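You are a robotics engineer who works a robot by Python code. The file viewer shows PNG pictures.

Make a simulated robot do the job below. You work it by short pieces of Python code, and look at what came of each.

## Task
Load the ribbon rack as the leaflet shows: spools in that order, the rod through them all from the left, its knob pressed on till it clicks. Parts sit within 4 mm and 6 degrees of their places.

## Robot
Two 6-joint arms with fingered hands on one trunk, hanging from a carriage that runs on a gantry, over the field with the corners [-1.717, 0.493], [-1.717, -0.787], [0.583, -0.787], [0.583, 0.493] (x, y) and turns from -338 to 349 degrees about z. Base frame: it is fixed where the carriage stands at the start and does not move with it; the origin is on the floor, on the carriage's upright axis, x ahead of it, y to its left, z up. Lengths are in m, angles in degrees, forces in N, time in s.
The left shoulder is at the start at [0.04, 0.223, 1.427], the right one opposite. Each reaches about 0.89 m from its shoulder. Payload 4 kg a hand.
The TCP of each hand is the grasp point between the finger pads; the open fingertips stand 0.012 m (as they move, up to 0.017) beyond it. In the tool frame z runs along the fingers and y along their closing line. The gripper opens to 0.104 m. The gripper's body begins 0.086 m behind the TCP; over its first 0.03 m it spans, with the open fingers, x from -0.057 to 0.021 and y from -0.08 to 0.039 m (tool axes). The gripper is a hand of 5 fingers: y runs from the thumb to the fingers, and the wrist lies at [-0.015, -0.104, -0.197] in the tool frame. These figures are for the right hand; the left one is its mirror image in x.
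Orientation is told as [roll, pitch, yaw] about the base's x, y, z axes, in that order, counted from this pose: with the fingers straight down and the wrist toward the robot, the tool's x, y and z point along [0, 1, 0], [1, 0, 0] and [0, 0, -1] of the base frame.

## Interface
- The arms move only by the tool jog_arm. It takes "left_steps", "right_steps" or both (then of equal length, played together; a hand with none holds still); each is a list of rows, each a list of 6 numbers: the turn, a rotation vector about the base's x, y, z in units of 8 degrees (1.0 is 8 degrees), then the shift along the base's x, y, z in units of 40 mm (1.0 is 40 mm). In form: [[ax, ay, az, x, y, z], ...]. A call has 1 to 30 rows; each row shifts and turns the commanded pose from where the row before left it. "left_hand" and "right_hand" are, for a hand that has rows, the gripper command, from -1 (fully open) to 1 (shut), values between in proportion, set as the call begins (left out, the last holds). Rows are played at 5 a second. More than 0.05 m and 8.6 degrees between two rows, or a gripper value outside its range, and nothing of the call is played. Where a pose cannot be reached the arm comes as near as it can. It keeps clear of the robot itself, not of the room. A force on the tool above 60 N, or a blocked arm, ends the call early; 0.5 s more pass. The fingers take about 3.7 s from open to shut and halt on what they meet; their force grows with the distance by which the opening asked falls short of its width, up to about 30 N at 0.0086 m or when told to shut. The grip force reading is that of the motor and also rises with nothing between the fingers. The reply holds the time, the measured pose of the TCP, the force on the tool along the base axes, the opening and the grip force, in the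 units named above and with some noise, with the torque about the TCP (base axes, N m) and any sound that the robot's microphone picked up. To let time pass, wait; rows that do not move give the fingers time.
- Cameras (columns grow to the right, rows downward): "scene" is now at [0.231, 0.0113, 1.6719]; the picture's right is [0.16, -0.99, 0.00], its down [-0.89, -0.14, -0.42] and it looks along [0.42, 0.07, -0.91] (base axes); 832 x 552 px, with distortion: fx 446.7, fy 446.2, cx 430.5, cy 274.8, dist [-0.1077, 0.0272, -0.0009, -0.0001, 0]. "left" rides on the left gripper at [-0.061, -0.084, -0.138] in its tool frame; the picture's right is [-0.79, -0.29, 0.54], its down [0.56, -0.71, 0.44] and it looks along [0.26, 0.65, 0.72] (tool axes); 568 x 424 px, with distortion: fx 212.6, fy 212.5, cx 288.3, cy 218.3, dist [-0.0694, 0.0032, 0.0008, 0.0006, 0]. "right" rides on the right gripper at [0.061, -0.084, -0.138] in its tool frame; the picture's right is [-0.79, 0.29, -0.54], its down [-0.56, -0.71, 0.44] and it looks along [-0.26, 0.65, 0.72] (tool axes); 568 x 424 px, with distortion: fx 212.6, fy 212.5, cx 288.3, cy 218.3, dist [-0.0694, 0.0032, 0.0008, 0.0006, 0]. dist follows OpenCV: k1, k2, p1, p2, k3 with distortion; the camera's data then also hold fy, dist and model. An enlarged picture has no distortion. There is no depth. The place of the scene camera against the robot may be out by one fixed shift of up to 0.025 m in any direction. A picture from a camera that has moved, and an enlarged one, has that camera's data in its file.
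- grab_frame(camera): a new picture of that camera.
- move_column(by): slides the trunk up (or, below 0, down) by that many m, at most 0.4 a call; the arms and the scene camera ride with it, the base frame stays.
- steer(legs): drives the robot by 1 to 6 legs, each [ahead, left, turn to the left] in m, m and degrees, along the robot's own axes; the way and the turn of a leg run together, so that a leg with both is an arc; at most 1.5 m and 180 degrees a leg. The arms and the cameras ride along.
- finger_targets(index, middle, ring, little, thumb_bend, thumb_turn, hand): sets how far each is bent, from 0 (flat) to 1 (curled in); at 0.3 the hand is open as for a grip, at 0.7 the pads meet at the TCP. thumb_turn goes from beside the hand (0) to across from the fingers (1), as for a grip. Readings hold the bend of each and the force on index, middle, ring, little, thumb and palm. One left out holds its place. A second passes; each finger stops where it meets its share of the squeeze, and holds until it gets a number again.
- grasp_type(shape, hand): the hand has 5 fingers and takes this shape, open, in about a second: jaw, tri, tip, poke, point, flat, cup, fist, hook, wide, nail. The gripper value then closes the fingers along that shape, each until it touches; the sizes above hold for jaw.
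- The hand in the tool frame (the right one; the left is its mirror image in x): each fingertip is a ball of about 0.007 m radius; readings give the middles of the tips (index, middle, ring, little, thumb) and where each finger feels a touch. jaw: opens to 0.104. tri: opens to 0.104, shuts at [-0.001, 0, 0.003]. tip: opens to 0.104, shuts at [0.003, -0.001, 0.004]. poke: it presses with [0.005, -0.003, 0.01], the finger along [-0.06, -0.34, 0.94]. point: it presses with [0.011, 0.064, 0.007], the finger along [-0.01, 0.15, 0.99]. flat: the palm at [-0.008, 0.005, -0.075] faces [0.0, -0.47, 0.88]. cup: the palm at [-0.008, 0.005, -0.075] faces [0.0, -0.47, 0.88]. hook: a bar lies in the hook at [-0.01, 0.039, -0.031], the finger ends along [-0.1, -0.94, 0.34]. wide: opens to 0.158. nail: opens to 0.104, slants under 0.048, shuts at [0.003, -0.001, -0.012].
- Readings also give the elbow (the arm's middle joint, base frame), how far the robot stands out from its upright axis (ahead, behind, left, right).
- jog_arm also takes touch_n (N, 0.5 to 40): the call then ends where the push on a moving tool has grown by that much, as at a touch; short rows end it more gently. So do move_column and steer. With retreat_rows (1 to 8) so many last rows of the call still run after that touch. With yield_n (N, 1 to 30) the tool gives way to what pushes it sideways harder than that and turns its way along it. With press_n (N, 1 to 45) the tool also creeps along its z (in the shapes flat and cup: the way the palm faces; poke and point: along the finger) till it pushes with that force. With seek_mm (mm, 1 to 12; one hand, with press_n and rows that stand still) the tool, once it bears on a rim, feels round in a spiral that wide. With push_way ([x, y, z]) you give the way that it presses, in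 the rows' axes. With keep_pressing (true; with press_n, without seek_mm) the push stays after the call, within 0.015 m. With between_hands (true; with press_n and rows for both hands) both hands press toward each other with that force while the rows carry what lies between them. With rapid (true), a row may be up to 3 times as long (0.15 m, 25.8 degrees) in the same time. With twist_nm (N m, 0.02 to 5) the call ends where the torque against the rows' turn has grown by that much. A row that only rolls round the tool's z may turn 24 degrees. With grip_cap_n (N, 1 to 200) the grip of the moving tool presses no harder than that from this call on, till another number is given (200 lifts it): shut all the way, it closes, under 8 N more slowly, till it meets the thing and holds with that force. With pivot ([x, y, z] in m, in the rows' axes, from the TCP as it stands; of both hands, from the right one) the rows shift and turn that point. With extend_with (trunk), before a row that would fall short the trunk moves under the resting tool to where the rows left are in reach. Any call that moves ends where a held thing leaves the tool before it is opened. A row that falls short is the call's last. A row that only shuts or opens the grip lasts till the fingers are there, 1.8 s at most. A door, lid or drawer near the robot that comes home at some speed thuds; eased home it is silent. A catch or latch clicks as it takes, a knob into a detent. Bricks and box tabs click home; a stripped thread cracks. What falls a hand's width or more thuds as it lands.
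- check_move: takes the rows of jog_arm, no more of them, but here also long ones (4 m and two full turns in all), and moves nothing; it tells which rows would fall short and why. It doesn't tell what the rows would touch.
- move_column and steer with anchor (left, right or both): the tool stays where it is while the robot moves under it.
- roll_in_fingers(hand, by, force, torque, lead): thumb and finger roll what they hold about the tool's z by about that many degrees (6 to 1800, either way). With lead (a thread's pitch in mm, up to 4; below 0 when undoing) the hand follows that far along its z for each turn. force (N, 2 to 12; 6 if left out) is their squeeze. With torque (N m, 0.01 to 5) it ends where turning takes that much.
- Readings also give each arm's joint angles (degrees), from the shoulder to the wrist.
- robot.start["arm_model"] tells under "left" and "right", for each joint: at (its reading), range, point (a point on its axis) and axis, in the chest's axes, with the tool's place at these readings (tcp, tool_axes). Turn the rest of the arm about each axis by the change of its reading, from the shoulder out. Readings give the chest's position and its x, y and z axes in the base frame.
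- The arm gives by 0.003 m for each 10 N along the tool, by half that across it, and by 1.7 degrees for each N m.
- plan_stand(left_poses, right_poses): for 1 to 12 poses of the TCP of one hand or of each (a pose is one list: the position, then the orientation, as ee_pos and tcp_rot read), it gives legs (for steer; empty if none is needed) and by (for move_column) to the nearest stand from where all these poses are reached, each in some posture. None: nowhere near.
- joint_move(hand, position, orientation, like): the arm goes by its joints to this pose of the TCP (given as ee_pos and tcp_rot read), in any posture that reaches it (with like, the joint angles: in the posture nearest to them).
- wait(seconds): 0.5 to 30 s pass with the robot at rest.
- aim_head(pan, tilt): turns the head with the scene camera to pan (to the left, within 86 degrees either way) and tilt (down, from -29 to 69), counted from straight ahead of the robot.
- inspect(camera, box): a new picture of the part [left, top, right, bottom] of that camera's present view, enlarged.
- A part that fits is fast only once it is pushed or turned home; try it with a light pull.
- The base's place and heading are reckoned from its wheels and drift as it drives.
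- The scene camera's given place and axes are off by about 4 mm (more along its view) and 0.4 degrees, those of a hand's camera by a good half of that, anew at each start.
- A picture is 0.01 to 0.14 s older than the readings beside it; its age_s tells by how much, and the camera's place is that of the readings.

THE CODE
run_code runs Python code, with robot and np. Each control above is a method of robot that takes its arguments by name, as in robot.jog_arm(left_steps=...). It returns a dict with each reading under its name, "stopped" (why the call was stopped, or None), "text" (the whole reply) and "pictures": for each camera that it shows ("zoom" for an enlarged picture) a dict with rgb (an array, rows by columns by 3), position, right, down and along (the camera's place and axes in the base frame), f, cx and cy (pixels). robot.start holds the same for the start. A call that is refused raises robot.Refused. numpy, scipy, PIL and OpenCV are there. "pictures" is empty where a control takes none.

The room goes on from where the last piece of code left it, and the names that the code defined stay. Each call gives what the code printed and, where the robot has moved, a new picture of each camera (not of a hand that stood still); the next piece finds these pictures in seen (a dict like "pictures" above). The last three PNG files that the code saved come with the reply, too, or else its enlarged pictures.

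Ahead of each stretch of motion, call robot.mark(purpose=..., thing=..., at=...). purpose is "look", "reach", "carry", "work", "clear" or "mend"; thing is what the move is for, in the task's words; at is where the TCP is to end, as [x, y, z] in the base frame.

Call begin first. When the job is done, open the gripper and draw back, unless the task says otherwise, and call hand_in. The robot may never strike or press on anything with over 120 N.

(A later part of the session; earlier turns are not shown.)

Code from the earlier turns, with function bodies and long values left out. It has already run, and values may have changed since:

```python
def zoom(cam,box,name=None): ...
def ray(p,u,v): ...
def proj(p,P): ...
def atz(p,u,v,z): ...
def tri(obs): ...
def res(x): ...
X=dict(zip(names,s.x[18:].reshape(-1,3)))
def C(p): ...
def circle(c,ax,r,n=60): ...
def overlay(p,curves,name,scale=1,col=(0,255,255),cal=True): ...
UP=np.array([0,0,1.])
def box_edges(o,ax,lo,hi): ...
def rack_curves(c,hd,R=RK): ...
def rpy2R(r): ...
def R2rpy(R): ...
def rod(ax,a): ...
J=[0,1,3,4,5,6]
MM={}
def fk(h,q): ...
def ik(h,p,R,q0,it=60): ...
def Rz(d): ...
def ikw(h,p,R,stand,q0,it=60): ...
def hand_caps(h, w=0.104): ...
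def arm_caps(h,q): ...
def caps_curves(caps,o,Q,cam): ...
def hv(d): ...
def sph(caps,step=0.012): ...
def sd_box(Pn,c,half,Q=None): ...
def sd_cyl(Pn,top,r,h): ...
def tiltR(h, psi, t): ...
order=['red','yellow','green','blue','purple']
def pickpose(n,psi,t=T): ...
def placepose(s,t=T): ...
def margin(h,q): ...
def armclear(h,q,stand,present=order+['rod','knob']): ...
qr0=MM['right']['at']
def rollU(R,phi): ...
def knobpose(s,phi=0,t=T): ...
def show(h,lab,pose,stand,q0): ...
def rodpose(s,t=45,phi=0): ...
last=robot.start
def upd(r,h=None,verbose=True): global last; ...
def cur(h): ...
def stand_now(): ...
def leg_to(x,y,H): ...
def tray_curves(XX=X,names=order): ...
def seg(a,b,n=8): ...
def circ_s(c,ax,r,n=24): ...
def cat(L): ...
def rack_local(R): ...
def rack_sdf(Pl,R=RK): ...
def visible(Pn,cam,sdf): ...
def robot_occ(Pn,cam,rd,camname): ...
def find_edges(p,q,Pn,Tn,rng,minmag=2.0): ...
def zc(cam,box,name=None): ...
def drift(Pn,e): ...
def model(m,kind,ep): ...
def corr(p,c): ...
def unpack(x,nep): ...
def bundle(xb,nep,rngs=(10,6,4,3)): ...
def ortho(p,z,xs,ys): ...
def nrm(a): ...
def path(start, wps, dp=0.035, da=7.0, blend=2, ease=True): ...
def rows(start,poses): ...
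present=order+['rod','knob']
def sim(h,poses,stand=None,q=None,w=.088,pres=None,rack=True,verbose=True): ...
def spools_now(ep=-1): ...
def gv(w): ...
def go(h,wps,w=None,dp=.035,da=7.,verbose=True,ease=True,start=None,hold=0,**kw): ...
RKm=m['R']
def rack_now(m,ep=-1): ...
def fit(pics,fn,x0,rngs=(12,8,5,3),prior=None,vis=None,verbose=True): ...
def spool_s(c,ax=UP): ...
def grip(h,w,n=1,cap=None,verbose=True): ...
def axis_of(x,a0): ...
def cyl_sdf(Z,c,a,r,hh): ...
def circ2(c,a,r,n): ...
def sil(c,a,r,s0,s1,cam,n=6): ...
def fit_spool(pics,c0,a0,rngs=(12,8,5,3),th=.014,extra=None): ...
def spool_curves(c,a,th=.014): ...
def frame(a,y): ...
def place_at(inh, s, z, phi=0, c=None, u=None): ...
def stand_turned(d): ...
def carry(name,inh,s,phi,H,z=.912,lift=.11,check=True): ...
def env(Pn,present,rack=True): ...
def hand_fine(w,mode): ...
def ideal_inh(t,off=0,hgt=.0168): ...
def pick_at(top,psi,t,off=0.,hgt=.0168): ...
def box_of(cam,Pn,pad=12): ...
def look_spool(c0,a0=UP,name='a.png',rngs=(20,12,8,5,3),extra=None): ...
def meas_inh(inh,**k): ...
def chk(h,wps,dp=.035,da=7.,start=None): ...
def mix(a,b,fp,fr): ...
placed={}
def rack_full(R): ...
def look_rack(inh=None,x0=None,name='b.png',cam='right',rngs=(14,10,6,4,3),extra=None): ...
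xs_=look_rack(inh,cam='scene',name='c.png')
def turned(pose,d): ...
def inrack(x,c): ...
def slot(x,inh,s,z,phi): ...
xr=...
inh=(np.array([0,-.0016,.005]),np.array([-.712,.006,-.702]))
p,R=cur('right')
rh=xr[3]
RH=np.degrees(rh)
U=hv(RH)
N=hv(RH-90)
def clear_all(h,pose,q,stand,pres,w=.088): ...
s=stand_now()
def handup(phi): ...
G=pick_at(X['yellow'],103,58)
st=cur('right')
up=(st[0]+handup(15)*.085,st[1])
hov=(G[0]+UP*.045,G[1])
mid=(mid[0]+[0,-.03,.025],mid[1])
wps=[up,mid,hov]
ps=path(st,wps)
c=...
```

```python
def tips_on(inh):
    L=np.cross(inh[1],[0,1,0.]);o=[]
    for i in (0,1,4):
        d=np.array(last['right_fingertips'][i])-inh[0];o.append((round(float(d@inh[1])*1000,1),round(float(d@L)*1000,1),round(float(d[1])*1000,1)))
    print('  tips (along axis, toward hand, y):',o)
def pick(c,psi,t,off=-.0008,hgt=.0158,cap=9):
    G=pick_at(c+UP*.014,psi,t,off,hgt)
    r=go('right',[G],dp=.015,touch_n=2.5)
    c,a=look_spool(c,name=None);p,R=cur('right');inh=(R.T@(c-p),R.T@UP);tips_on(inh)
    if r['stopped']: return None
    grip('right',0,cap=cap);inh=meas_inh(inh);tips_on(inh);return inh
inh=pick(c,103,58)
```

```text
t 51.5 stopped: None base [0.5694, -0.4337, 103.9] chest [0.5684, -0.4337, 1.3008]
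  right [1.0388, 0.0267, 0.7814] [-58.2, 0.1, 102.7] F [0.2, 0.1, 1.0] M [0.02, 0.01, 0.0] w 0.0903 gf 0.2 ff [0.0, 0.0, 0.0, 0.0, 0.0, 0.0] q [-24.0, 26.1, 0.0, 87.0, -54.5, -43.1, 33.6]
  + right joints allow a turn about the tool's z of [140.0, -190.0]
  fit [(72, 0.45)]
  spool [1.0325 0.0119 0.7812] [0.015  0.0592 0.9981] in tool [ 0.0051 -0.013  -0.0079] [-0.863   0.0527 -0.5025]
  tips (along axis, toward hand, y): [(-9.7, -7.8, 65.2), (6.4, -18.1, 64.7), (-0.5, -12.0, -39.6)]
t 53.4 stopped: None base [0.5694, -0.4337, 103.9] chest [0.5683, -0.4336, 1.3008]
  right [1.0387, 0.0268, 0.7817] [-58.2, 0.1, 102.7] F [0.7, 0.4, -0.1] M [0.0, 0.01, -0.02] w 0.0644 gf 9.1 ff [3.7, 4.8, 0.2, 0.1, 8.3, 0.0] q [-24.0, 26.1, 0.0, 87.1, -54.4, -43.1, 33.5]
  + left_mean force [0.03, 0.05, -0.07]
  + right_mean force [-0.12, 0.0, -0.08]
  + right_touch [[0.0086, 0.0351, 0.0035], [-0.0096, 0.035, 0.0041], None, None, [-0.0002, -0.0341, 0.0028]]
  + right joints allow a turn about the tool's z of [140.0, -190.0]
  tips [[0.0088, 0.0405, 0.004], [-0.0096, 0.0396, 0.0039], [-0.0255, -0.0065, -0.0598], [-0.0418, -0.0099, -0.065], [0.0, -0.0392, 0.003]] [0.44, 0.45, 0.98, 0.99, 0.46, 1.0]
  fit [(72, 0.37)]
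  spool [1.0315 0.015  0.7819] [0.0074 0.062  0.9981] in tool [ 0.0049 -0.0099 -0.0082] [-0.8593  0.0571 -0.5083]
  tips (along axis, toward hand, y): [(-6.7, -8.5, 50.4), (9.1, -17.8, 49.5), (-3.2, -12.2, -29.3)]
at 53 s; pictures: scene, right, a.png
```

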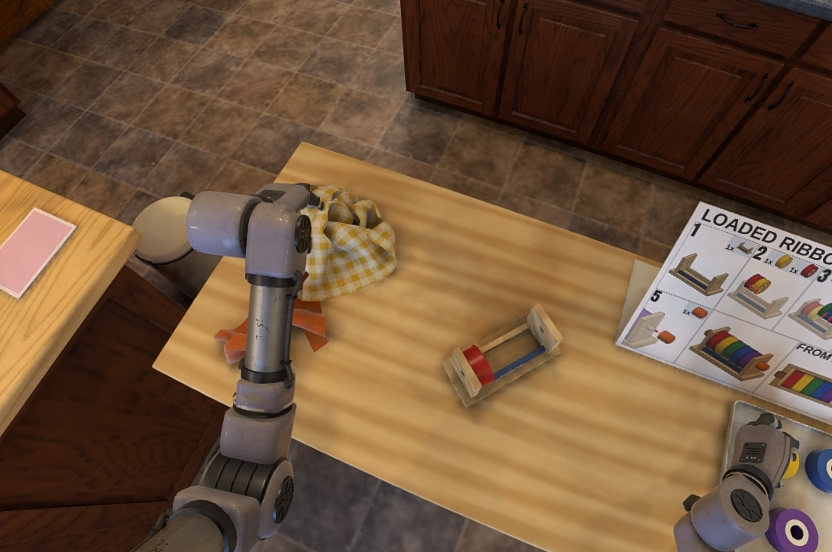

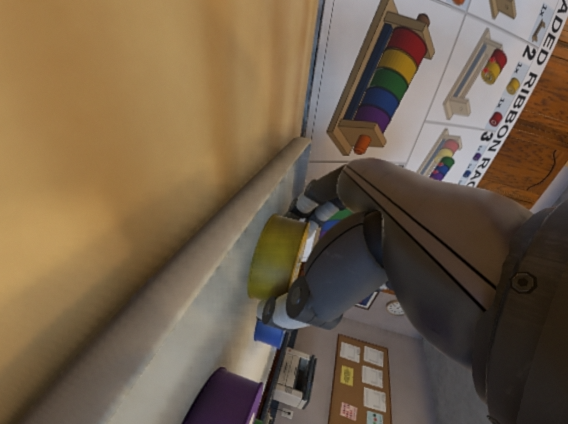

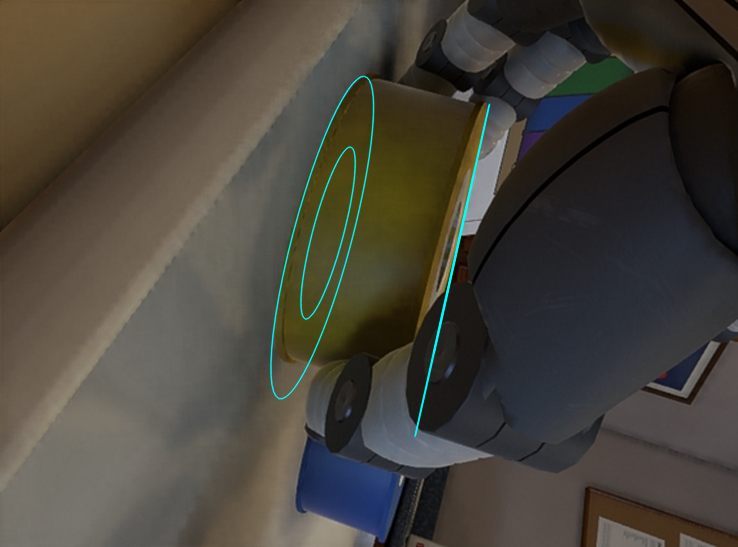

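```python
def fit_spool(pics,c0,a0,rngs=(12,8,5,3),th=.014,extra=None,pr=(.01,.1)):
    cam=C(pics[0])['position']
    def fn(x):
        a=axis_of(x[3:],a0);c=x[:3]
        return cat([circ2(c+a*s*th,a,r,n) for s in (1,-1) for r,n in ((.035,64),(.019,32),(.0105,20))]+sil(c,a,.0338,-th*.8,th*.8,cam,10))
    def vis(x,A,cm):
        ok=visible(A,cm,lambda Z:cyl_sdf(Z,x[:3],axis_of(x[3:],a0),.035,th))
        return ok&visible(A,cm,extra) if extra else ok
    x=fit(pics,fn,np.r_[c0,0,0],rngs,np.array([pr[0]]*3+[pr[1]]*2),vis);return x[:3],axis_of(x[3:],a0)
def look_spool(c0,a0=UP,name='a.png',rngs=(20,12,8,5,3),extra=None,pr=(.01,.02),cam='right'):
    z=zc(cam,box_of(cam,np.vstack(spool_curves(c0,a0)),25));c,a=fit_spool([z],c0,a0,rngs,extra=extra,pr=pr)
    if name: overlay(z,spool_curves(c,a),name,1.3)
    p,R=cur('right');print('  spool',cam,c,a,'in tool',R.T@(c-p),R.T@a);return c,a
def meas_inh(inh,**k):
    p,R=cur('right');c,a=look_spool(p+R@inh[0],R@inh[1],rngs=(7,5,3),pr=(.0015,.02),**k);return (R.T@(c-p),R.T@a)
p,R=cur('right');inh=(R.T@(c-p),R.T@UP);tips_on(inh);inh=meas_inh(inh);tips_on(inh)
present.remove('yellow')
st=cur('right');up=(st[0]+UP*.06,st[1]);pre=slot(xr,inh,-.024,.905,12);mid=mix(pre,up,.72,.65);mid=(mid[0]+[0,-.03,.025],mid[1]);wps=[up,mid,pre]
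sim('right',path(st,wps,.03,6.),w=.064);print(chk('right',wps+[slot(xr,inh,-.028,.82,12)]))
```

```text
tips (along axis, toward hand, y): [(-6.9, 2.1, 42.4), (8.8, -7.6, 41.5), (1.2, -1.7, -37.3)]
  fit [(92, 0.23)]
  spool right [1.0391 0.0264 0.7792] [-0.0017  0.0016  1.    ] in tool [ 0.002  -0.0005  0.0016] [-0.8492  0.0001 -0.528 ]
  tips (along axis, toward hand, y): [(-7.1, 1.6, 41.0), (8.6, -8.1, 40.1), (0.9, -2.2, -38.7)]
right: n=22 maxdq=7 err=0.0000 margin=9 sing=45 clear=(0.013, 'tray', 0) qend=[  3.  -4. 115.  48. -89. -18.]
True
at 53 s; pictures: scene, a.png
```

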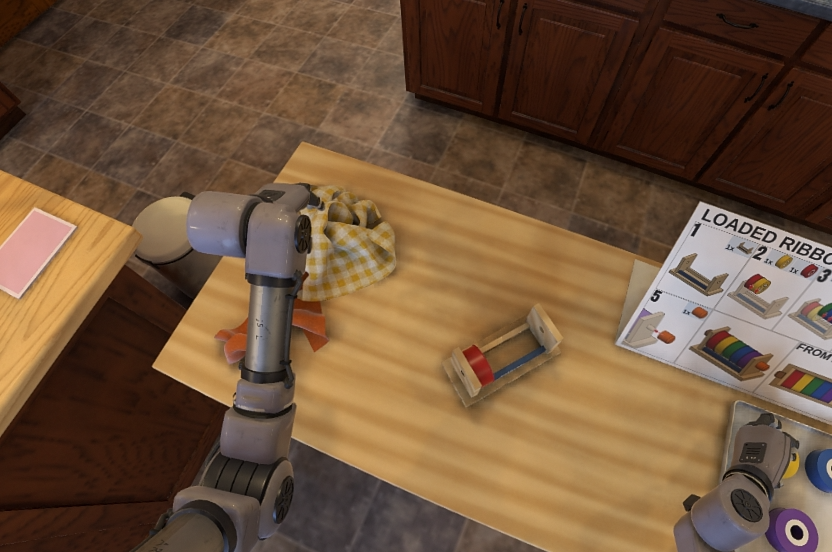

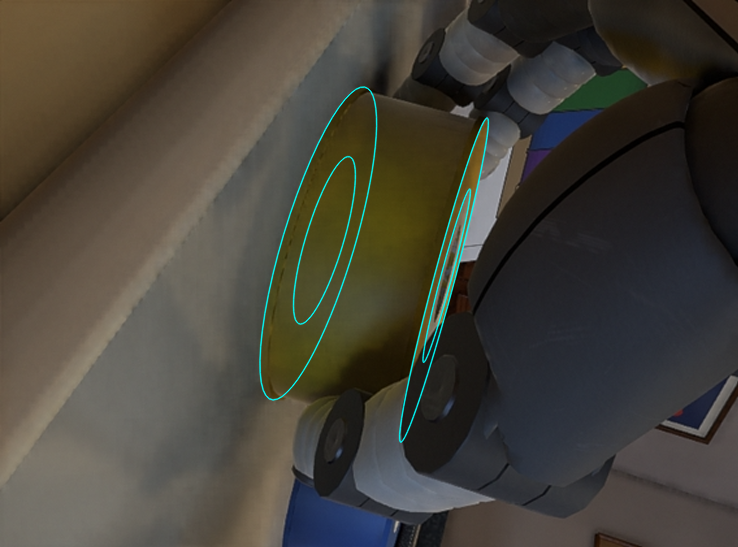

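```python
robot.mark(purpose='carry',thing='yellow spool',at=slot(xr,inh,-.029,.82,12)[0].tolist())
r=go('right',[(st[0]+UP*.025,st[1])],dp=.012);inh=meas_inh(inh,name=None);tips_on(inh)
def offL(inh): return float((np.array([0,0,.0035])-inh[0])@np.cross(inh[1],[0,1,0.]))
if not r['stopped'] and abs(offL(inh))<.0035:
    r=go('right',wps,dp=.03,da=6.)
    if not r['stopped']:
        inh=meas_inh(inh);tips_on(inh);xr=look_rack(inh,xr);xs_=look_rack(inh,xs_,cam='scene',name=None)
        p,R=cur('right');c=p+R@inh[0];a=R@inh[1];print('hand cam',inrack(xr,c),rod(UP,xr[3]).T@a)
        c2,a2=look_spool(c+xs_[:3]-xr[:3],a,'c.png',(14,8,5,3),cam='scene',pr=(.005,.1));print('scene',inrack(xs_,c2),rod(UP,xs_[3]).T@a2)
```

```text
t 54.6 stopped: None base [0.5694, -0.4337, 103.9] chest [0.5683, -0.4336, 1.3008]
  right [1.0379, 0.0251, 0.8074] [-58.1, 0.1, 102.7] F [-0.1, 0.0, -0.2] M [0.05, 0.0, 0.01] w 0.0637 gf 9.1 ff [3.7, 4.8, 0.1, 0.0, 8.5, 0.1] q [-25.9, 28.1, 0.0, 93.0, -49.5, -46.4, 29.6]
  + right_touch [[0.0086, 0.0348, 0.0036], [-0.0104, 0.0349, 0.0042], None, None, [0.0001, -0.0338, 0.0023]]
  + right joints allow a turn about the tool's z of [150.0, -180.0]
  fit [(96, 0.19)]
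  spool right [1.0376 0.0252 0.804 ] [-0.0036 -0.0002  1.    ] in tool [0.003  0.0002 0.0016] [-0.8471 -0.0012 -0.5315]
  tips (along axis, toward hand, y): [(-6.2, 1.0, 40.3), (9.4, -8.7, 39.4), (1.9, -2.8, -39.4)]
t 59.2 stopped: None base [0.5695, -0.4337, 103.9] chest [0.5684, -0.4335, 1.3008]
  right [0.534, 0.0068, 0.9016] [32.0, -12.1, 141.2] F [0.2, 0.6, -0.1] M [-0.02, 0.01, 0.0] w 0.0637 gf 8.9 ff [3.7, 4.7, 0.1, 0.1, 8.5, 0.0] q [3.3, -3.5, 0.0, 114.8, 48.1, -89.1, -17.7]
  + right_touch [[0.0091, 0.0343, 0.0039], [-0.0101, 0.0348, 0.0035], None, None, [0.0, -0.0344, 0.002]]
  + right joints allow a turn about the tool's z of [10.0, -70.0]
  fit [(93, 0.24)]
  spool right [0.532  0.0051 0.9023] [ 0.6301  0.7765 -0.0009] in tool [0.0025 0.0006 0.0008] [-0.848  -0.0046 -0.5299]
  tips (along axis, toward hand, y): [(-7.2, 0.7, 39.9), (8.5, -9.0, 39.0), (1.2, -3.2, -39.8)]
  fit [(117, 0.24)]
  rack right [ 0.5464  0.0235 -0.0022] 51.253705942317374
  fit [(78, 0.24)]
  rack scene [0.5425 0.0214 0.0001] 51.55879251301331
hand cam [-0.0233 -0.0003  0.9045] [ 1.     -0.0054 -0.0009]
  fit [(146, 0.2)]
  spool scene [0.5278 0.0036 0.9028] [0.6263 0.7796 0.0018] in tool [0.0057 0.003  0.0029] [-0.8471  0.0008 -0.5314]
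scene [-0.0231  0.0005  0.9027] [ 1.     -0.0059  0.0018]
at 59 s; pictures: scene, right, a.png, b.png, c.png
```

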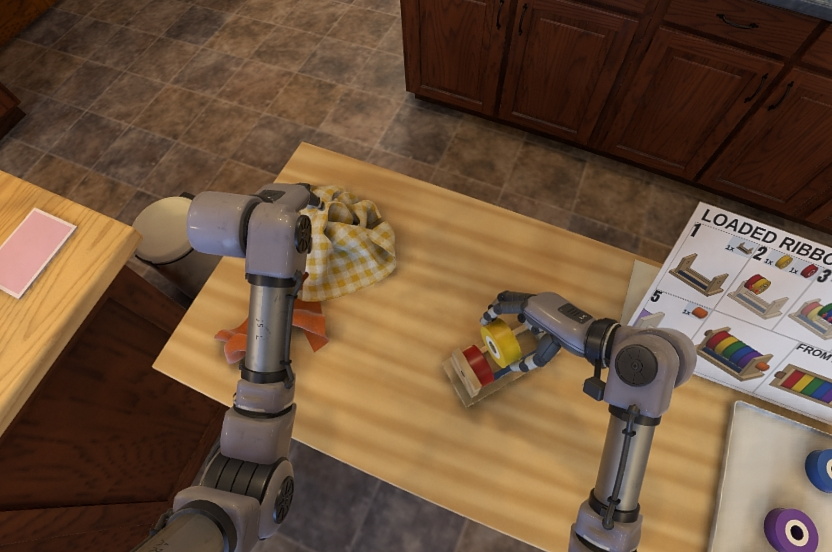

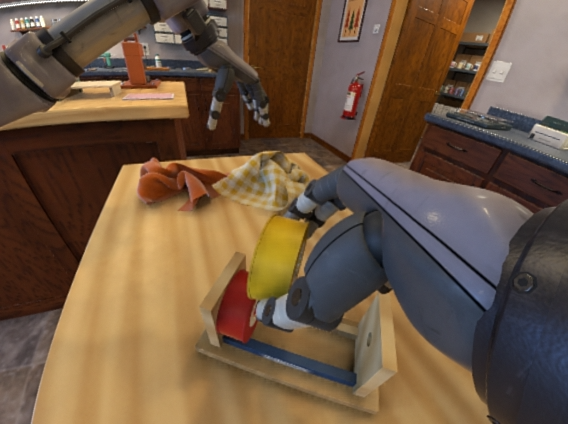

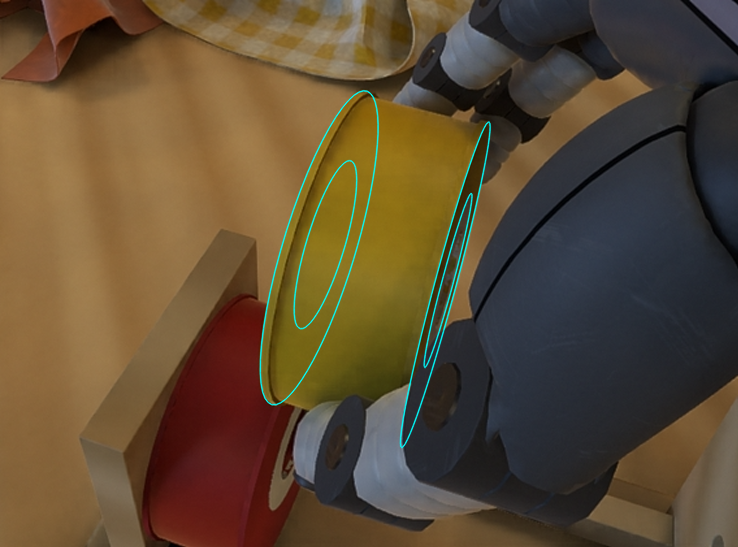

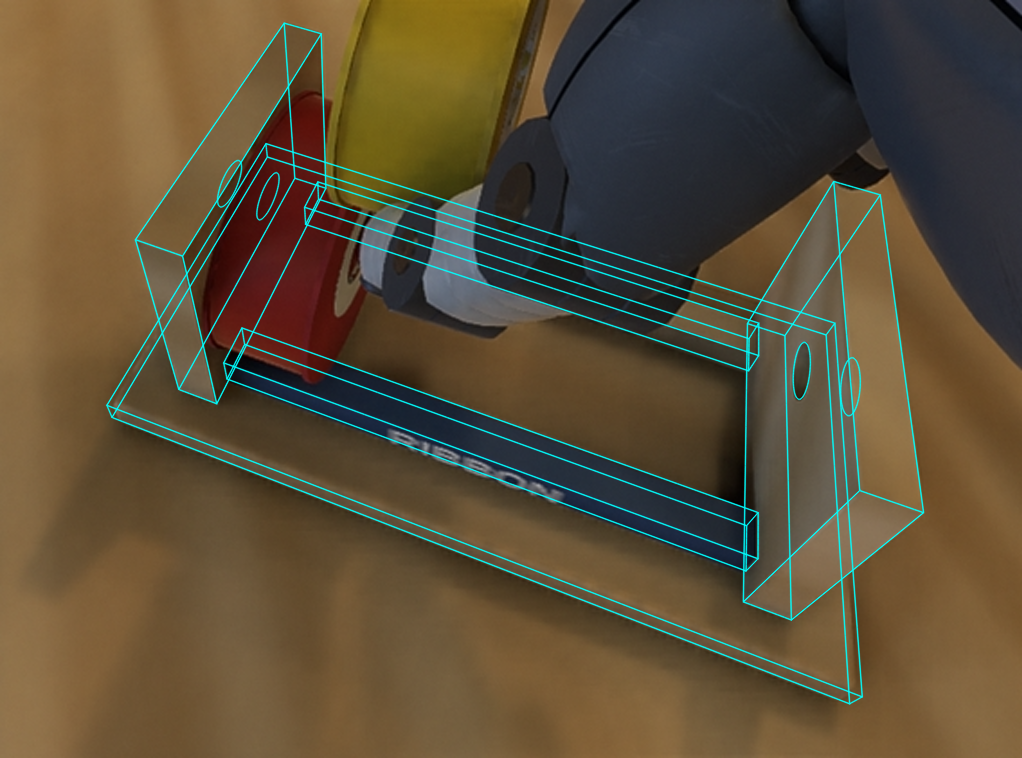

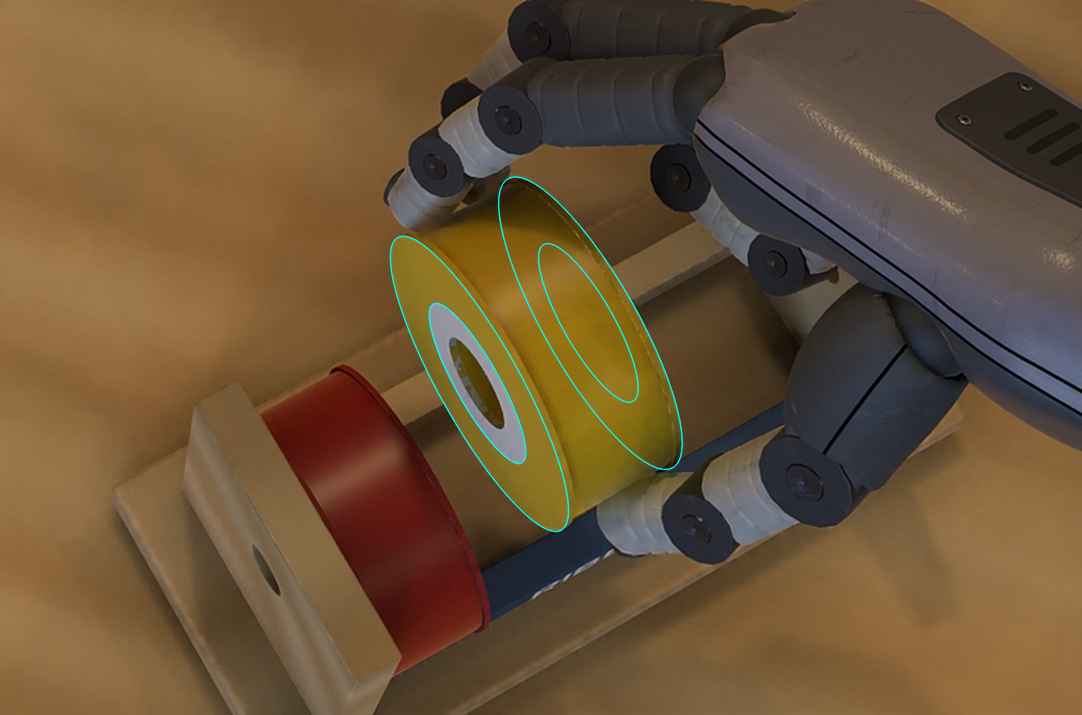

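```python
def wall_clear(x,inh,s,z,phi,mode='curl',w=.064,lean=0):
    A,r_=sph(hand_fine(w,mode),.004);p,R=slot(x,inh,s,z,phi);Z=(A@R.T+p-x[:3])@rod(UP,x[3]);k=Z[:,0]>-.03;d=(rack_sdf(Z,RKm)-r_)[k];i=d.argmin()
    return round(float(d[i])*1000,1),A[k][i]
for phi in (0,6,12,18): print(phi,wall_clear(xr,inh,-.029,.8205,phi),wall_clear(xr,inh,-.025,.83,phi))
def look_placed(n,x,cam='right',inh=None,name='a.png'):
    Q=rod(UP,x[3]);p,R=cur('right');off=x[:3]-xr[:3]
    def sd(Z):
        d=rack_sdf((Z-x[:3])@Q,RKm)
        if inh is not None: d=np.minimum(d,cyl_sdf(Z,p+R@inh[0]+off,R@inh[1],.037,.016))
        for k,s in placed.items():
            if k!=n: d=np.minimum(d,cyl_sdf(Z,x[:3]+Q[:,0]*s+UP*.8205,Q[:,0],.035,.014))
        return d
    c,a=look_spool(x[:3]+Q[:,0]*placed[n]+UP*.8205,Q[:,0],name,(8,5,3),sd,(.002,.03),cam);print(n,inrack(x,c),Q.T@a);return inrack(x,c)
look_placed('red',xr,inh=inh);look_placed('red',xs_,'scene',inh,'b.png');
```

```text
0 (7.5, array([-0.0445,  0.0117, -0.0799])) (8.5, array([-0.045,  0.018, -0.076]))
6 (7.7, array([-0.044 ,  0.0054, -0.0838])) (9.5, array([-0.045,  0.018, -0.076]))
12 (7.5, array([-0.0436, -0.0009, -0.0877])) (10.3, array([-0.045,  0.018, -0.076]))
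18 (6.1, array([-0.0426, -0.0135, -0.0955])) (10.8, array([-0.0445,  0.0117, -0.0799]))
  fit [(76, 0.08)]
  spool right [ 0.51   -0.0218  0.8173] [0.6273 0.7788 0.    ] in tool [-0.0121 -0.0169  0.0898] [-0.8479 -0.0009 -0.5301]
red [-0.0581  0.      0.8195] [ 1.     -0.0018  0.    ]
  fit [(42, 0.25)]
  spool scene [ 0.5065 -0.0243  0.8197] [ 0.6223  0.7827 -0.0073] in tool [-0.0075 -0.0153  0.0902] [-0.8524  0.0038 -0.5228]
red [-0.0582 -0.0002  0.8196] [ 1.     -0.0008 -0.0073]
at 59 s; pictures: a.png, b.png
```

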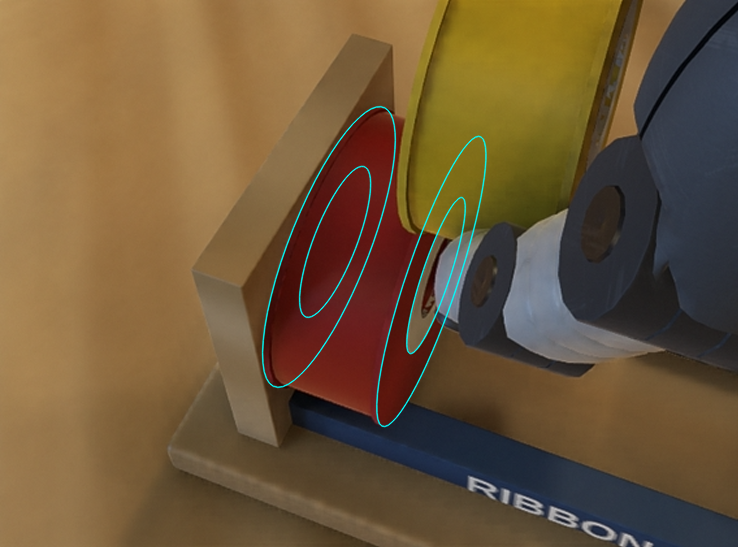

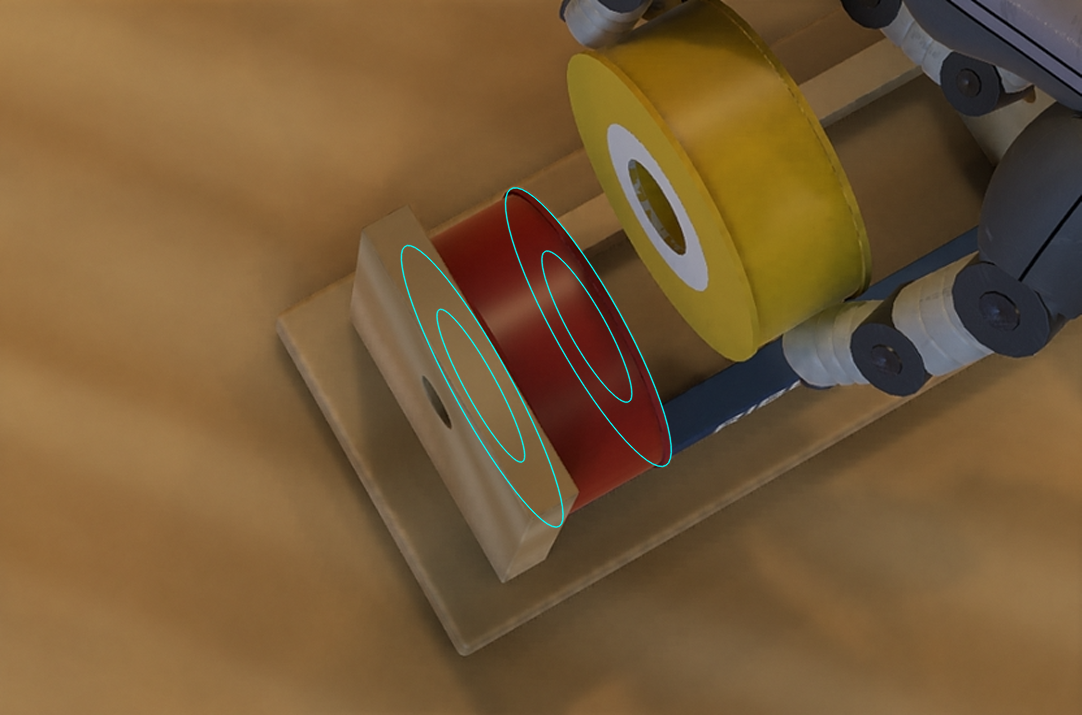

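```python
placed['red']=-.0581
def lower(inh,s,phi,gap=.004,zmid=.832,zend=.817):
    global xr
    wps=[slot(xr,inh,s+gap,.893,phi),slot(xr,inh,s+gap,.85,phi),slot(xr,inh,s+gap*.5,zmid,phi)]
    if not chk('right',wps+[slot(xr,inh,s,zend,phi)],.015): return
    r=go('right',wps,dp=.012,verbose=False)
    if r['stopped']: print(r['stopped']);return
    xr=look_rack(inh,xr,name=None,rngs=(8,5,3));p,R=cur('right');print(inrack(xr,p+R@inh[0]),r['right_force'])
    r=go('right',[slot(xr,inh,s,.826,phi),slot(xr,inh,s,zend,phi)],dp=.0025,touch_n=2.)
    xr=look_rack(inh,xr,rngs=(8,5,3));p,R=cur('right');print(inrack(xr,p+R@inh[0]));return r
r=lower(inh,-.0298,10)
```

```text
fit [(64, 0.22)]
  rack right [ 0.5457  0.0232 -0.0028] 51.289584436326535
[-0.0266  0.0002  0.8318] [-1.0, -0.5, -1.0]
t 63.0 stopped: stopped in row 6 (right hand): the force on the tool changed by as much as was asked; the commanded pose now lies on the row's line, as far along as the tool got base [0.5694, -0.4338, 103.9] chest [0.5684, -0.4336, 1.3008]
  right [0.5285, 0.0017, 0.8203] [32.0, -9.7, 141.6] F [0.9, 0.4, -0.5] M [0.01, 0.02, 0.02] w 0.0633 gf 9.3 ff [3.7, 4.7, 0.1, 0.1, 8.5, 0.0] q [2.1, -4.5, 0.0, 102.4, 46.6, -82.2, -27.1]
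  + right_touch [[0.0088, 0.0348, 0.0035], [-0.0107, 0.0347, 0.0051], None, None, [0.0001, -0.0341, 0.003]]
  + right joints allow a turn about the tool's z of [20.0, -70.0]
  + stopped in row 6 (right hand) the force on the tool changed by as much as was asked; the commanded pose now lies on the row's line, as far along as the tool got
  fit [(65, 0.24)]
  rack right [ 0.5471  0.0238 -0.0038] 51.32994779156606
[-0.0314  0.0012  0.8248]
at 63 s; pictures: scene, right, b.png
```

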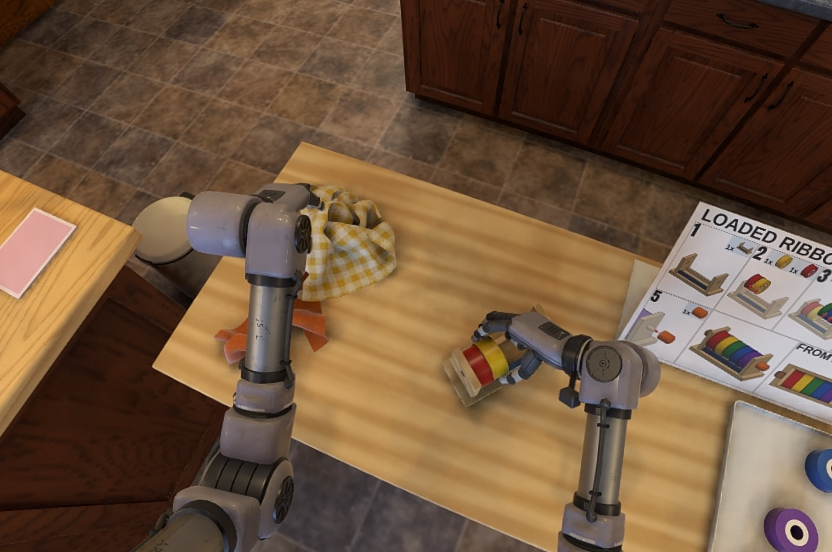

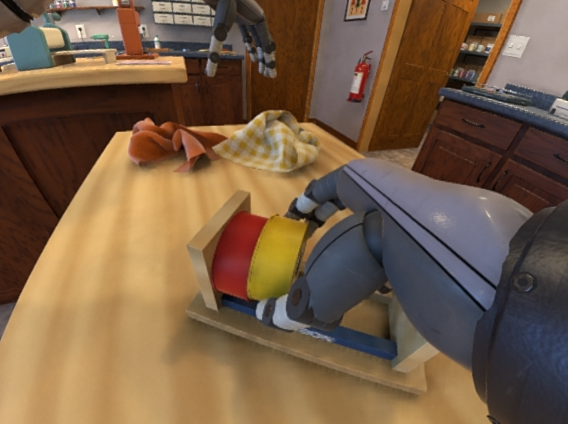

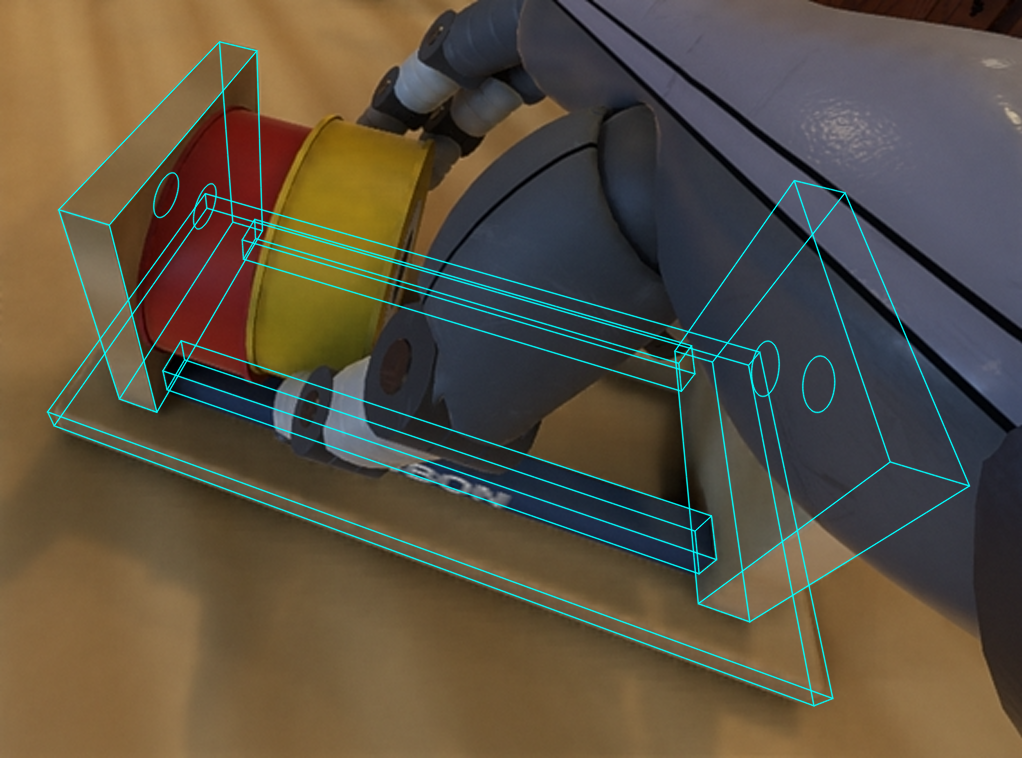

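```python
p,R=cur('right');r=go('right',[(p+U*.0008+N*.0007-UP*.0047,R)],dp=.0025,touch_n=3.)
xr=look_rack(inh,xr,rngs=(8,5,3),name=None);p,R=cur('right');v=inrack(xr,p+R@inh[0]);print(v)
if v[2]<.8225:
    robot.mark(purpose='clear',thing='yellow spool',at=(p+UP*.08).tolist())
    r=grip('right',.09);placed['yellow']=-.030
s=stand_now()
for t in (60,62):
  for psi in (65,70,75,80,85):
    G=pick_at(X['green'],psi,t);q,e=ikw('right',*G,s,qr0);print(t,psi,q.round(0),round(e,4),clear_all('right',G,q,s,['blue','purple','rod','knob']))
```

```text
t 63.9 stopped: None base [0.5694, -0.4338, 103.9] chest [0.5684, -0.4337, 1.3008]
  right [0.5299, 0.001, 0.8162] [32.0, -9.7, 141.7] F [0.4, 0.4, 0.5] M [-0.02, -0.01, 0.0] w 0.0633 gf 9.0 ff [3.8, 5.0, 0.0, 0.0, 8.5, 0.1] q [2.0, -4.3, 0.0, 101.6, 46.9, -81.6, -27.7]
  + right_touch [[0.0089, 0.0351, 0.0039], [-0.0102, 0.0349, 0.004], None, None, [0.0002, -0.0339, 0.0034]]
  + right joints allow a turn about the tool's z of [20.0, -70.0]
  fit [(62, 0.18)]
  rack right [ 0.546   0.0212 -0.004 ] 51.30482014973735
[-0.0284  0.0004  0.8209]
t 65.4 stopped: None base [0.5694, -0.4337, 103.9] chest [0.5683, -0.4336, 1.3008]
  right [0.5294, 0.0013, 0.8162] [32.0, -9.7, 141.6] F [0.3, 0.0, 1.4] M [-0.04, 0.0, -0.02] w 0.09 gf 0.1 ff [0.0, 0.0, 0.1, 0.1, 0.0, 0.0] q [2.1, -4.3, 0.0, 101.6, 46.9, -81.6, -27.7]
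  + left_mean force [-0.06, -0.1, -0.17]
  + right_mean force [-0.24, 0.03, -0.17]
  + right joints allow a turn about the tool's z of [20.0, -70.0]
  tips [[0.0095, 0.0523, 0.0035], [-0.0098, 0.0513, 0.0037], [-0.0262, -0.007, -0.0568], [-0.0422, -0.0088, -0.0626], [-0.0008, -0.0523, 0.0027]] [0.35, 0.35, 0.95, 0.97, 0.36, 0.99]
60 65 [-16.  45.  50. -32. -46.  54.] 0.0 arm:rod15 cam:tray15 hand:knob22
60 70 [-20.  46.  52. -35. -42.  57.] 0.0 arm:rod13 cam:tray15 hand:knob18
60 75 [-24.  48.  53. -40. -38.  62.] 0.0 arm:rod16 cam:tray15 hand:knob14
60 80 [-28.  49.  53. -46. -34.  69.] 0.0001 arm:rod23 cam:rod8 hand:knob11
60 85 [-30.  51.  52. -55. -30.  78.] 0.0 arm:rod36 cam:rod-3 hand:knob10
62 65 [-15.  44.  48. -35. -46.  54.] 0.0 arm:purple10 cam:tray10 hand:knob21
62 70 [-19.  46.  50. -38. -43.  57.] 0.0 arm:rod8 cam:tray10 hand:knob18
62 75 [-23.  47.  51. -42. -39.  62.] 0.0 arm:rod11 cam:tray10 hand:knob13
62 80 [-26.  48.  51. -48. -35.  69.] 0.0 arm:rod18 cam:rod5 hand:knob10
62 85 [-29.  50.  51. -57. -31.  77.] 0.0 arm:rod31 cam:rod-8 hand:knob8
at 65 s; pictures: scene, right, 144_zoom.png
```

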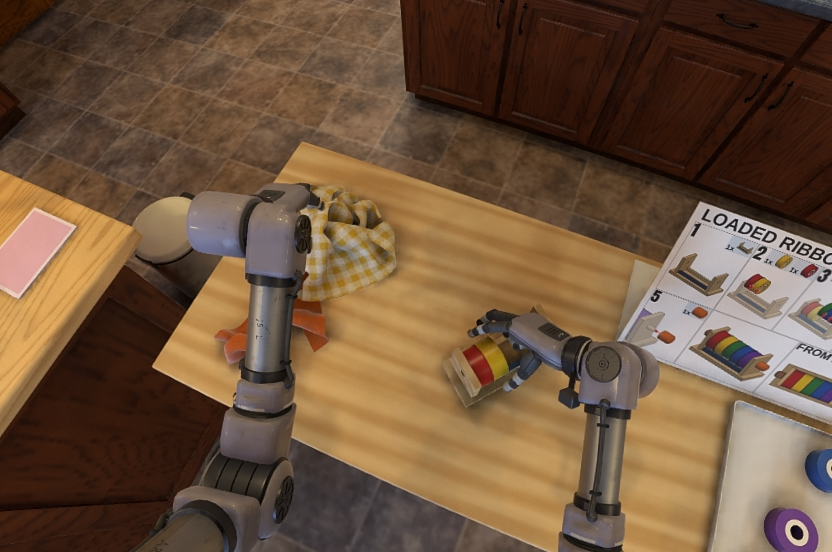

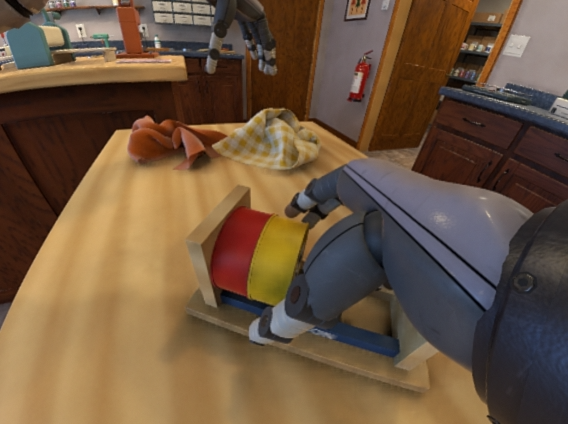

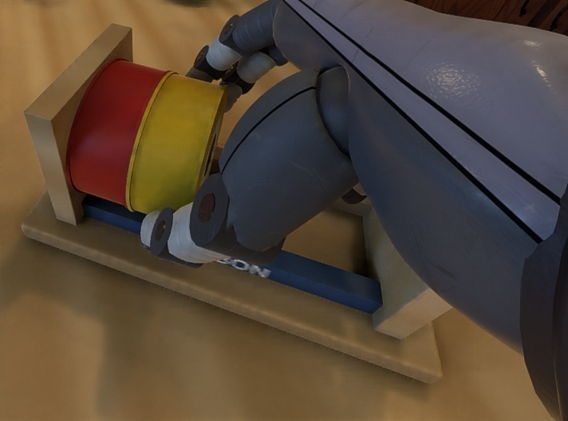

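```python
def to_pick(n,psi,t,phi,top=None,hgt=.045,dz=.03):
    G=pick_at(X[n] if top is None else top,psi,t);st=cur('right');up=(st[0]+handup(phi)*.085,st[1]);hov=(G[0]+UP*hgt,G[1])
    mid=mix(up,hov,.72,.65);mid=(mid[0]+[0,-.02,dz],mid[1]);return G,[up,mid,hov]
G,wps=to_pick('green',75,60,10);ps=path(cur('right'),wps,.04,7.5)
sim('right',ps,rack=False)
if len(ps)<=30 and chk('right',wps+[G],.048,8.4):
    robot.mark(purpose='reach',thing='green spool',at=G[0].tolist())
    r=go('right',wps,dp=.04,da=7.5)
    c,a=look_spool(X['green']-UP*.014)
    z=zc('scene',[660,380,832,552]);q=np.array(last['right_joint angles'])[J]
    overlay(z,caps_curves(arm_caps('right',q),np.array(last['chest position']),np.array(last['chest axes']).T,z['position']),'b.png',1.2)
```

```text
right: n=24 maxdq=53 err=0.2832 margin=0 sing=39 clear=(0.022, 'green', 23) qend=[-36.  56.  66. -28. -45.  61.]
CHECK: right hand would fall short: row 9, 10, 11, 12, 13, 14, 15, 16, 17, 18, 19 (row 9: the arm can't take that pose from this posture; short by 0.019 m and 2.0 degrees; another posture of the arm reaches the last pose; with extend_with the robot looks for a place from which the rows are in reach)
right fingertips at the last pose, as now bent (base frame): [[1.35, -0.008, 0.774], [1.359, -0.01, 0.791], [1.302, -0.056, 0.835], [1.303, -0.058, 0.853], [1.327, -0.11, 0.784]]
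at 65 s; pictures: scene
```

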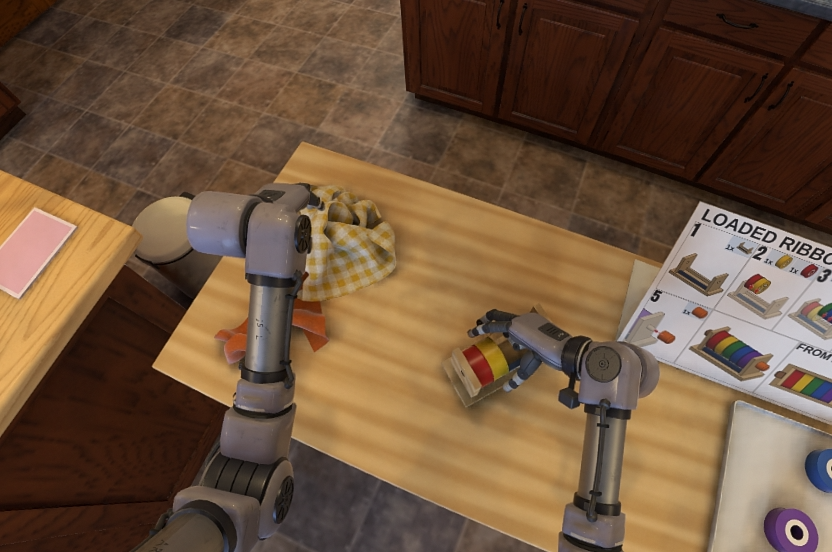

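```python
def fkw(h,q,s):
    p,R,_,_=fk(h,q);Q=Rz(s[2]);return Q@p+[s[0],s[1],s[3]],Q@R
def jway(h,a,b,n=6,bump=0.,stand=None,q0=None,qb0=None):
    s=stand or stand_now();q0=np.array(last[h+'_joint angles'])[J] if q0 is None else q0
    qa,e=ikw(h,*a,s,q0);qb,e2=ikw(h,*b,s,MM[h]['at'] if qb0 is None else qb0);assert e<.002 and e2<.002,(e,e2)
    W=[]
    for f in np.linspace(0,1,n+1)[1:-1]:
        p,R=fkw(h,qa+(qb-qa)*f,s);W.append((p+UP*bump*np.sin(np.pi*f),R))
    return [a]+W+[b]
wps=jway('right',wps[0],wps[-1],bump=.0);print(np.array([w[0] for w in wps]));ps=path(cur('right'),wps,.042,7.5)
sim('right',ps,rack=False);sim('right',ps[3:]);print(chk('right',wps+[G],.048,8.4))
```

```text
[[ 0.5409 -0.0079  0.8999]
 [ 0.659  -0.0097  0.7872]
 [ 0.8064 -0.0292  0.7113]
 [ 0.9658 -0.0545  0.6836]
 [ 1.117  -0.0728  0.7034]
 [ 1.2435 -0.0749  0.7582]
 [ 1.3372 -0.0589  0.8298]]
right: n=25 maxdq=6 err=0.0000 margin=19 sing=45 clear=(-0.105, 'table', 14) qend=[-36.  56.  66. -28. -45.  61.]
right: n=22 maxdq=16 err=0.0000 margin=23 sing=45 clear=(-0.105, 'table', 11) qend=[-36.  56.  66. -28. -45.  61.]
True
at 65 s; pictures: scene
```

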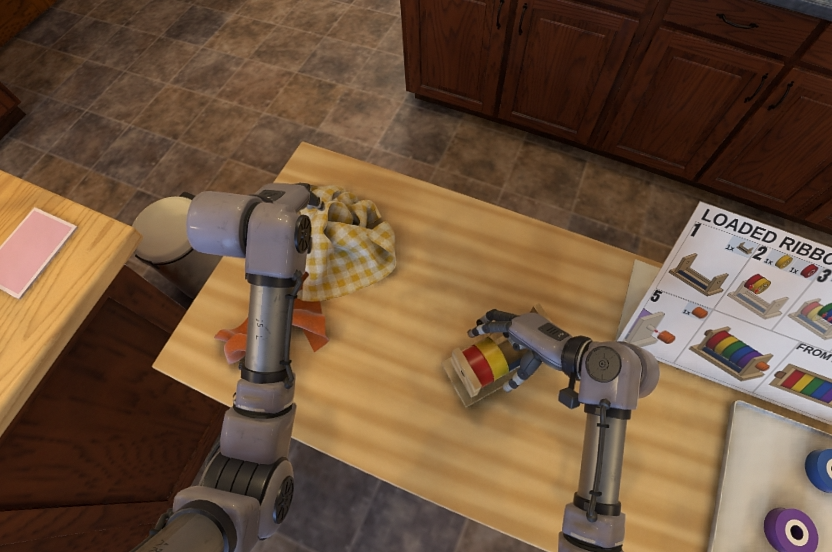

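```python
def setz(wps,zs,dy=0): return [(np.r_[p[0],p[1]+dy*np.sin(np.pi*i/(len(wps)-1)),z],R) for i,((p,R),z) in enumerate(zip(wps,zs))]
for dy in (0,.04):
    w2=setz(wps,[wps[0][0][2],.895,.875,.86,.85,.845,wps[-1][0][2]],dy);ps=path(cur('right'),w2,.04,7.5)
    sim('right',ps,rack=False);sim('right',ps[3:]);print(chk('right',w2+[G],.048,8.4))
```

```text
right: n=25 maxdq=13 err=0.0422 margin=7 sing=45 clear=(0.022, 'green', 24) qend=[-36.  56.  66. -28. -45.  61.]
right: n=22 maxdq=20 err=0.0422 margin=7 sing=45 clear=(0.016, 'rack', 2) qend=[-36.  56.  66. -28. -45.  61.]
CHECK: right hand would fall short: row 13, 14, 15, 16, 17, 18, 19 (row 13: the arm can't take that pose from this posture; short by 0.012 m and 2.0 degrees; another posture of the arm reaches the last pose; with extend_with the robot looks for a place from which the rows are in reach)
right fingertips at the last pose, as now bent (base frame): [[1.349, -0.008, 0.774], [1.359, -0.011, 0.792], [1.301, -0.056, 0.836], [1.303, -0.059, 0.853], [1.327, -0.111, 0.785]]
False
right: n=25 maxdq=12 err=0.0014 margin=14 sing=45 clear=(0.022, 'green', 24) qend=[-36.  56.  66. -28. -45.  61.]
right: n=22 maxdq=20 err=0.0014 margin=14 sing=45 clear=(0.016, 'rack', 2) qend=[-36.  56.  66. -28. -45.  61.]
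CHECK: right hand would fall short: row 16, 17 (row 16: the arm can't take that pose from this posture; short by 0.048 m and 6.0 degrees; another posture of the arm reaches the last pose; with extend_with the robot looks for a place from which the rows are in reach)
right fingertips at the last pose, as now bent (base frame): [[1.349, -0.008, 0.774], [1.359, -0.011, 0.791], [1.302, -0.057, 0.836], [1.303, -0.059, 0.853], [1.327, -0.111, 0.784]]
False
at 65 s; pictures: scene
```

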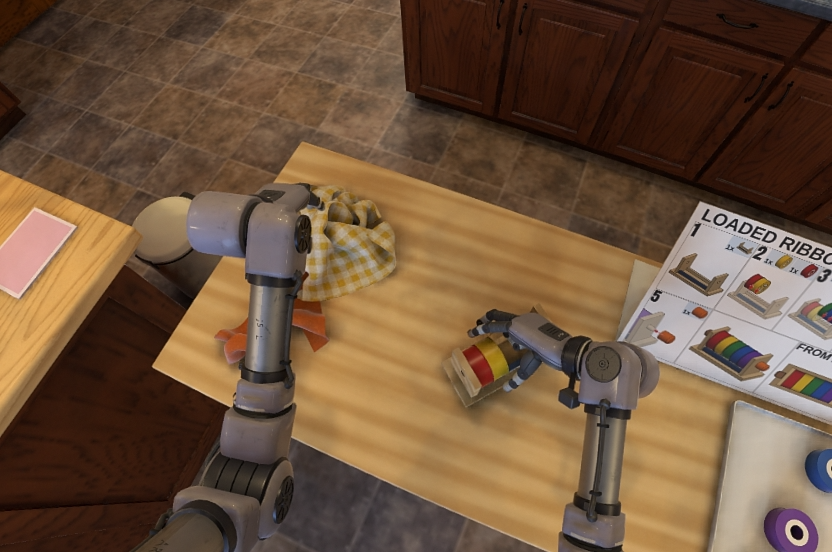

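```python
up,hov=wps[0],wps[-1]
for fp,fr,dy,dz in ((.55,.8,0,.01),(.6,.9,0,.01),(.6,.9,.03,.01),(.65,1,0,.01)):
    mid=mix(up,hov,fp,fr);mid=(mid[0]+[0,dy,dz],mid[1]);w2=[up,mid,hov];ps=path(cur('right'),w2,.042,7.8)
    sim('right',ps[2:]);print(fp,fr,dy,len(ps),chk('right',w2,.042,7.8))
```

```text
right: n=22 maxdq=17 err=0.0001 margin=9 sing=45 clear=(0.017, 'rack', 0) qend=[-36.  56.  66. -28. -45.  61.]
0.55 0.8 0 24 True
right: n=22 maxdq=17 err=0.0001 margin=10 sing=45 clear=(0.018, 'rack', 0) qend=[-36.  56.  66. -28. -45.  61.]
0.6 0.9 0 24 True
right: n=22 maxdq=17 err=0.0001 margin=12 sing=45 clear=(0.018, 'rack', 0) qend=[-36.  56.  66. -28. -45.  61.]
0.6 0.9 0.03 24 True
right: n=23 maxdq=17 err=0.0001 margin=10 sing=45 clear=(0.017, 'rack', 0) qend=[-36.  56.  66. -28. -45.  61.]
0.65 1 0 25 True
at 65 s; pictures: scene
```

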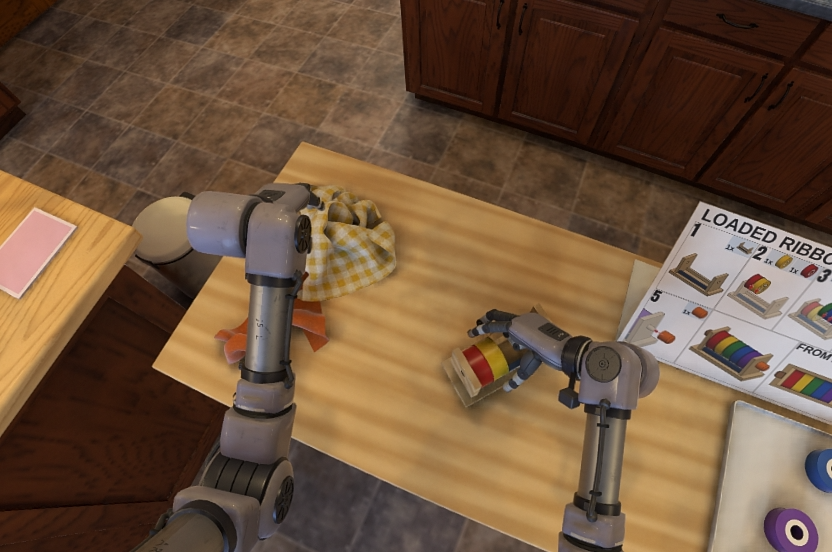

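```python
def via(up,hov,fp=.6,fr=.9,dy=.025,dz=.005):
    mid=mix(up,hov,fp,fr);return (mid[0]+[0,dy,dz],mid[1])
st=cur('right');up=(st[0]+handup(10)*.10,st[1]);w2=[up,via(up,hov),hov];ps=path(st,w2,.038,7.5);sim('right',ps[2:])
if chk('right',w2,.038,7.5):
    robot.mark(purpose='reach',thing='green spool',at=G[0].tolist())
    r=go('right',w2,dp=.038,da=7.5)
    c,a=look_spool(X['green']-UP*.014)
    z=zc('scene',[660,380,832,552]);q=np.array(last['right_joint angles'])[J]
    overlay(z,caps_curves(arm_caps('right',q),np.array(last['chest position']),np.array(last['chest axes']).T,z['position']),'b.png',1.2)
```

```text
right: n=24 maxdq=16 err=0.0001 margin=10 sing=45 clear=(0.022, 'green', 23) qend=[-36.  56.  66. -28. -45.  61.]
t 71.1 stopped: None base [0.5694, -0.4337, 103.9] chest [0.5683, -0.4337, 1.3008]
  right [1.3376, -0.058, 0.8297] [-59.9, 0.5, 75.2] F [0.3, -0.4, -0.4] M [-0.01, -0.01, 0.0] w 0.09 gf 0.0 ff [0.0, 0.1, 0.0, 0.1, 0.0, 0.0] q [-35.1, 55.7, 0.0, 65.8, -27.2, -44.6, 60.2]
  + right joints allow a turn about the tool's z of [80.0, -110.0]
  fit [(146, 0.02)]
  spool right [ 1.3424 -0.0619  0.7787] [ 0.0006 -0.      1.    ] in tool [ 0.0413 -0.0021  0.0304] [-0.8654 -0.0086 -0.501 ]
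at 71 s; pictures: scene, right, a.png, b.png
```

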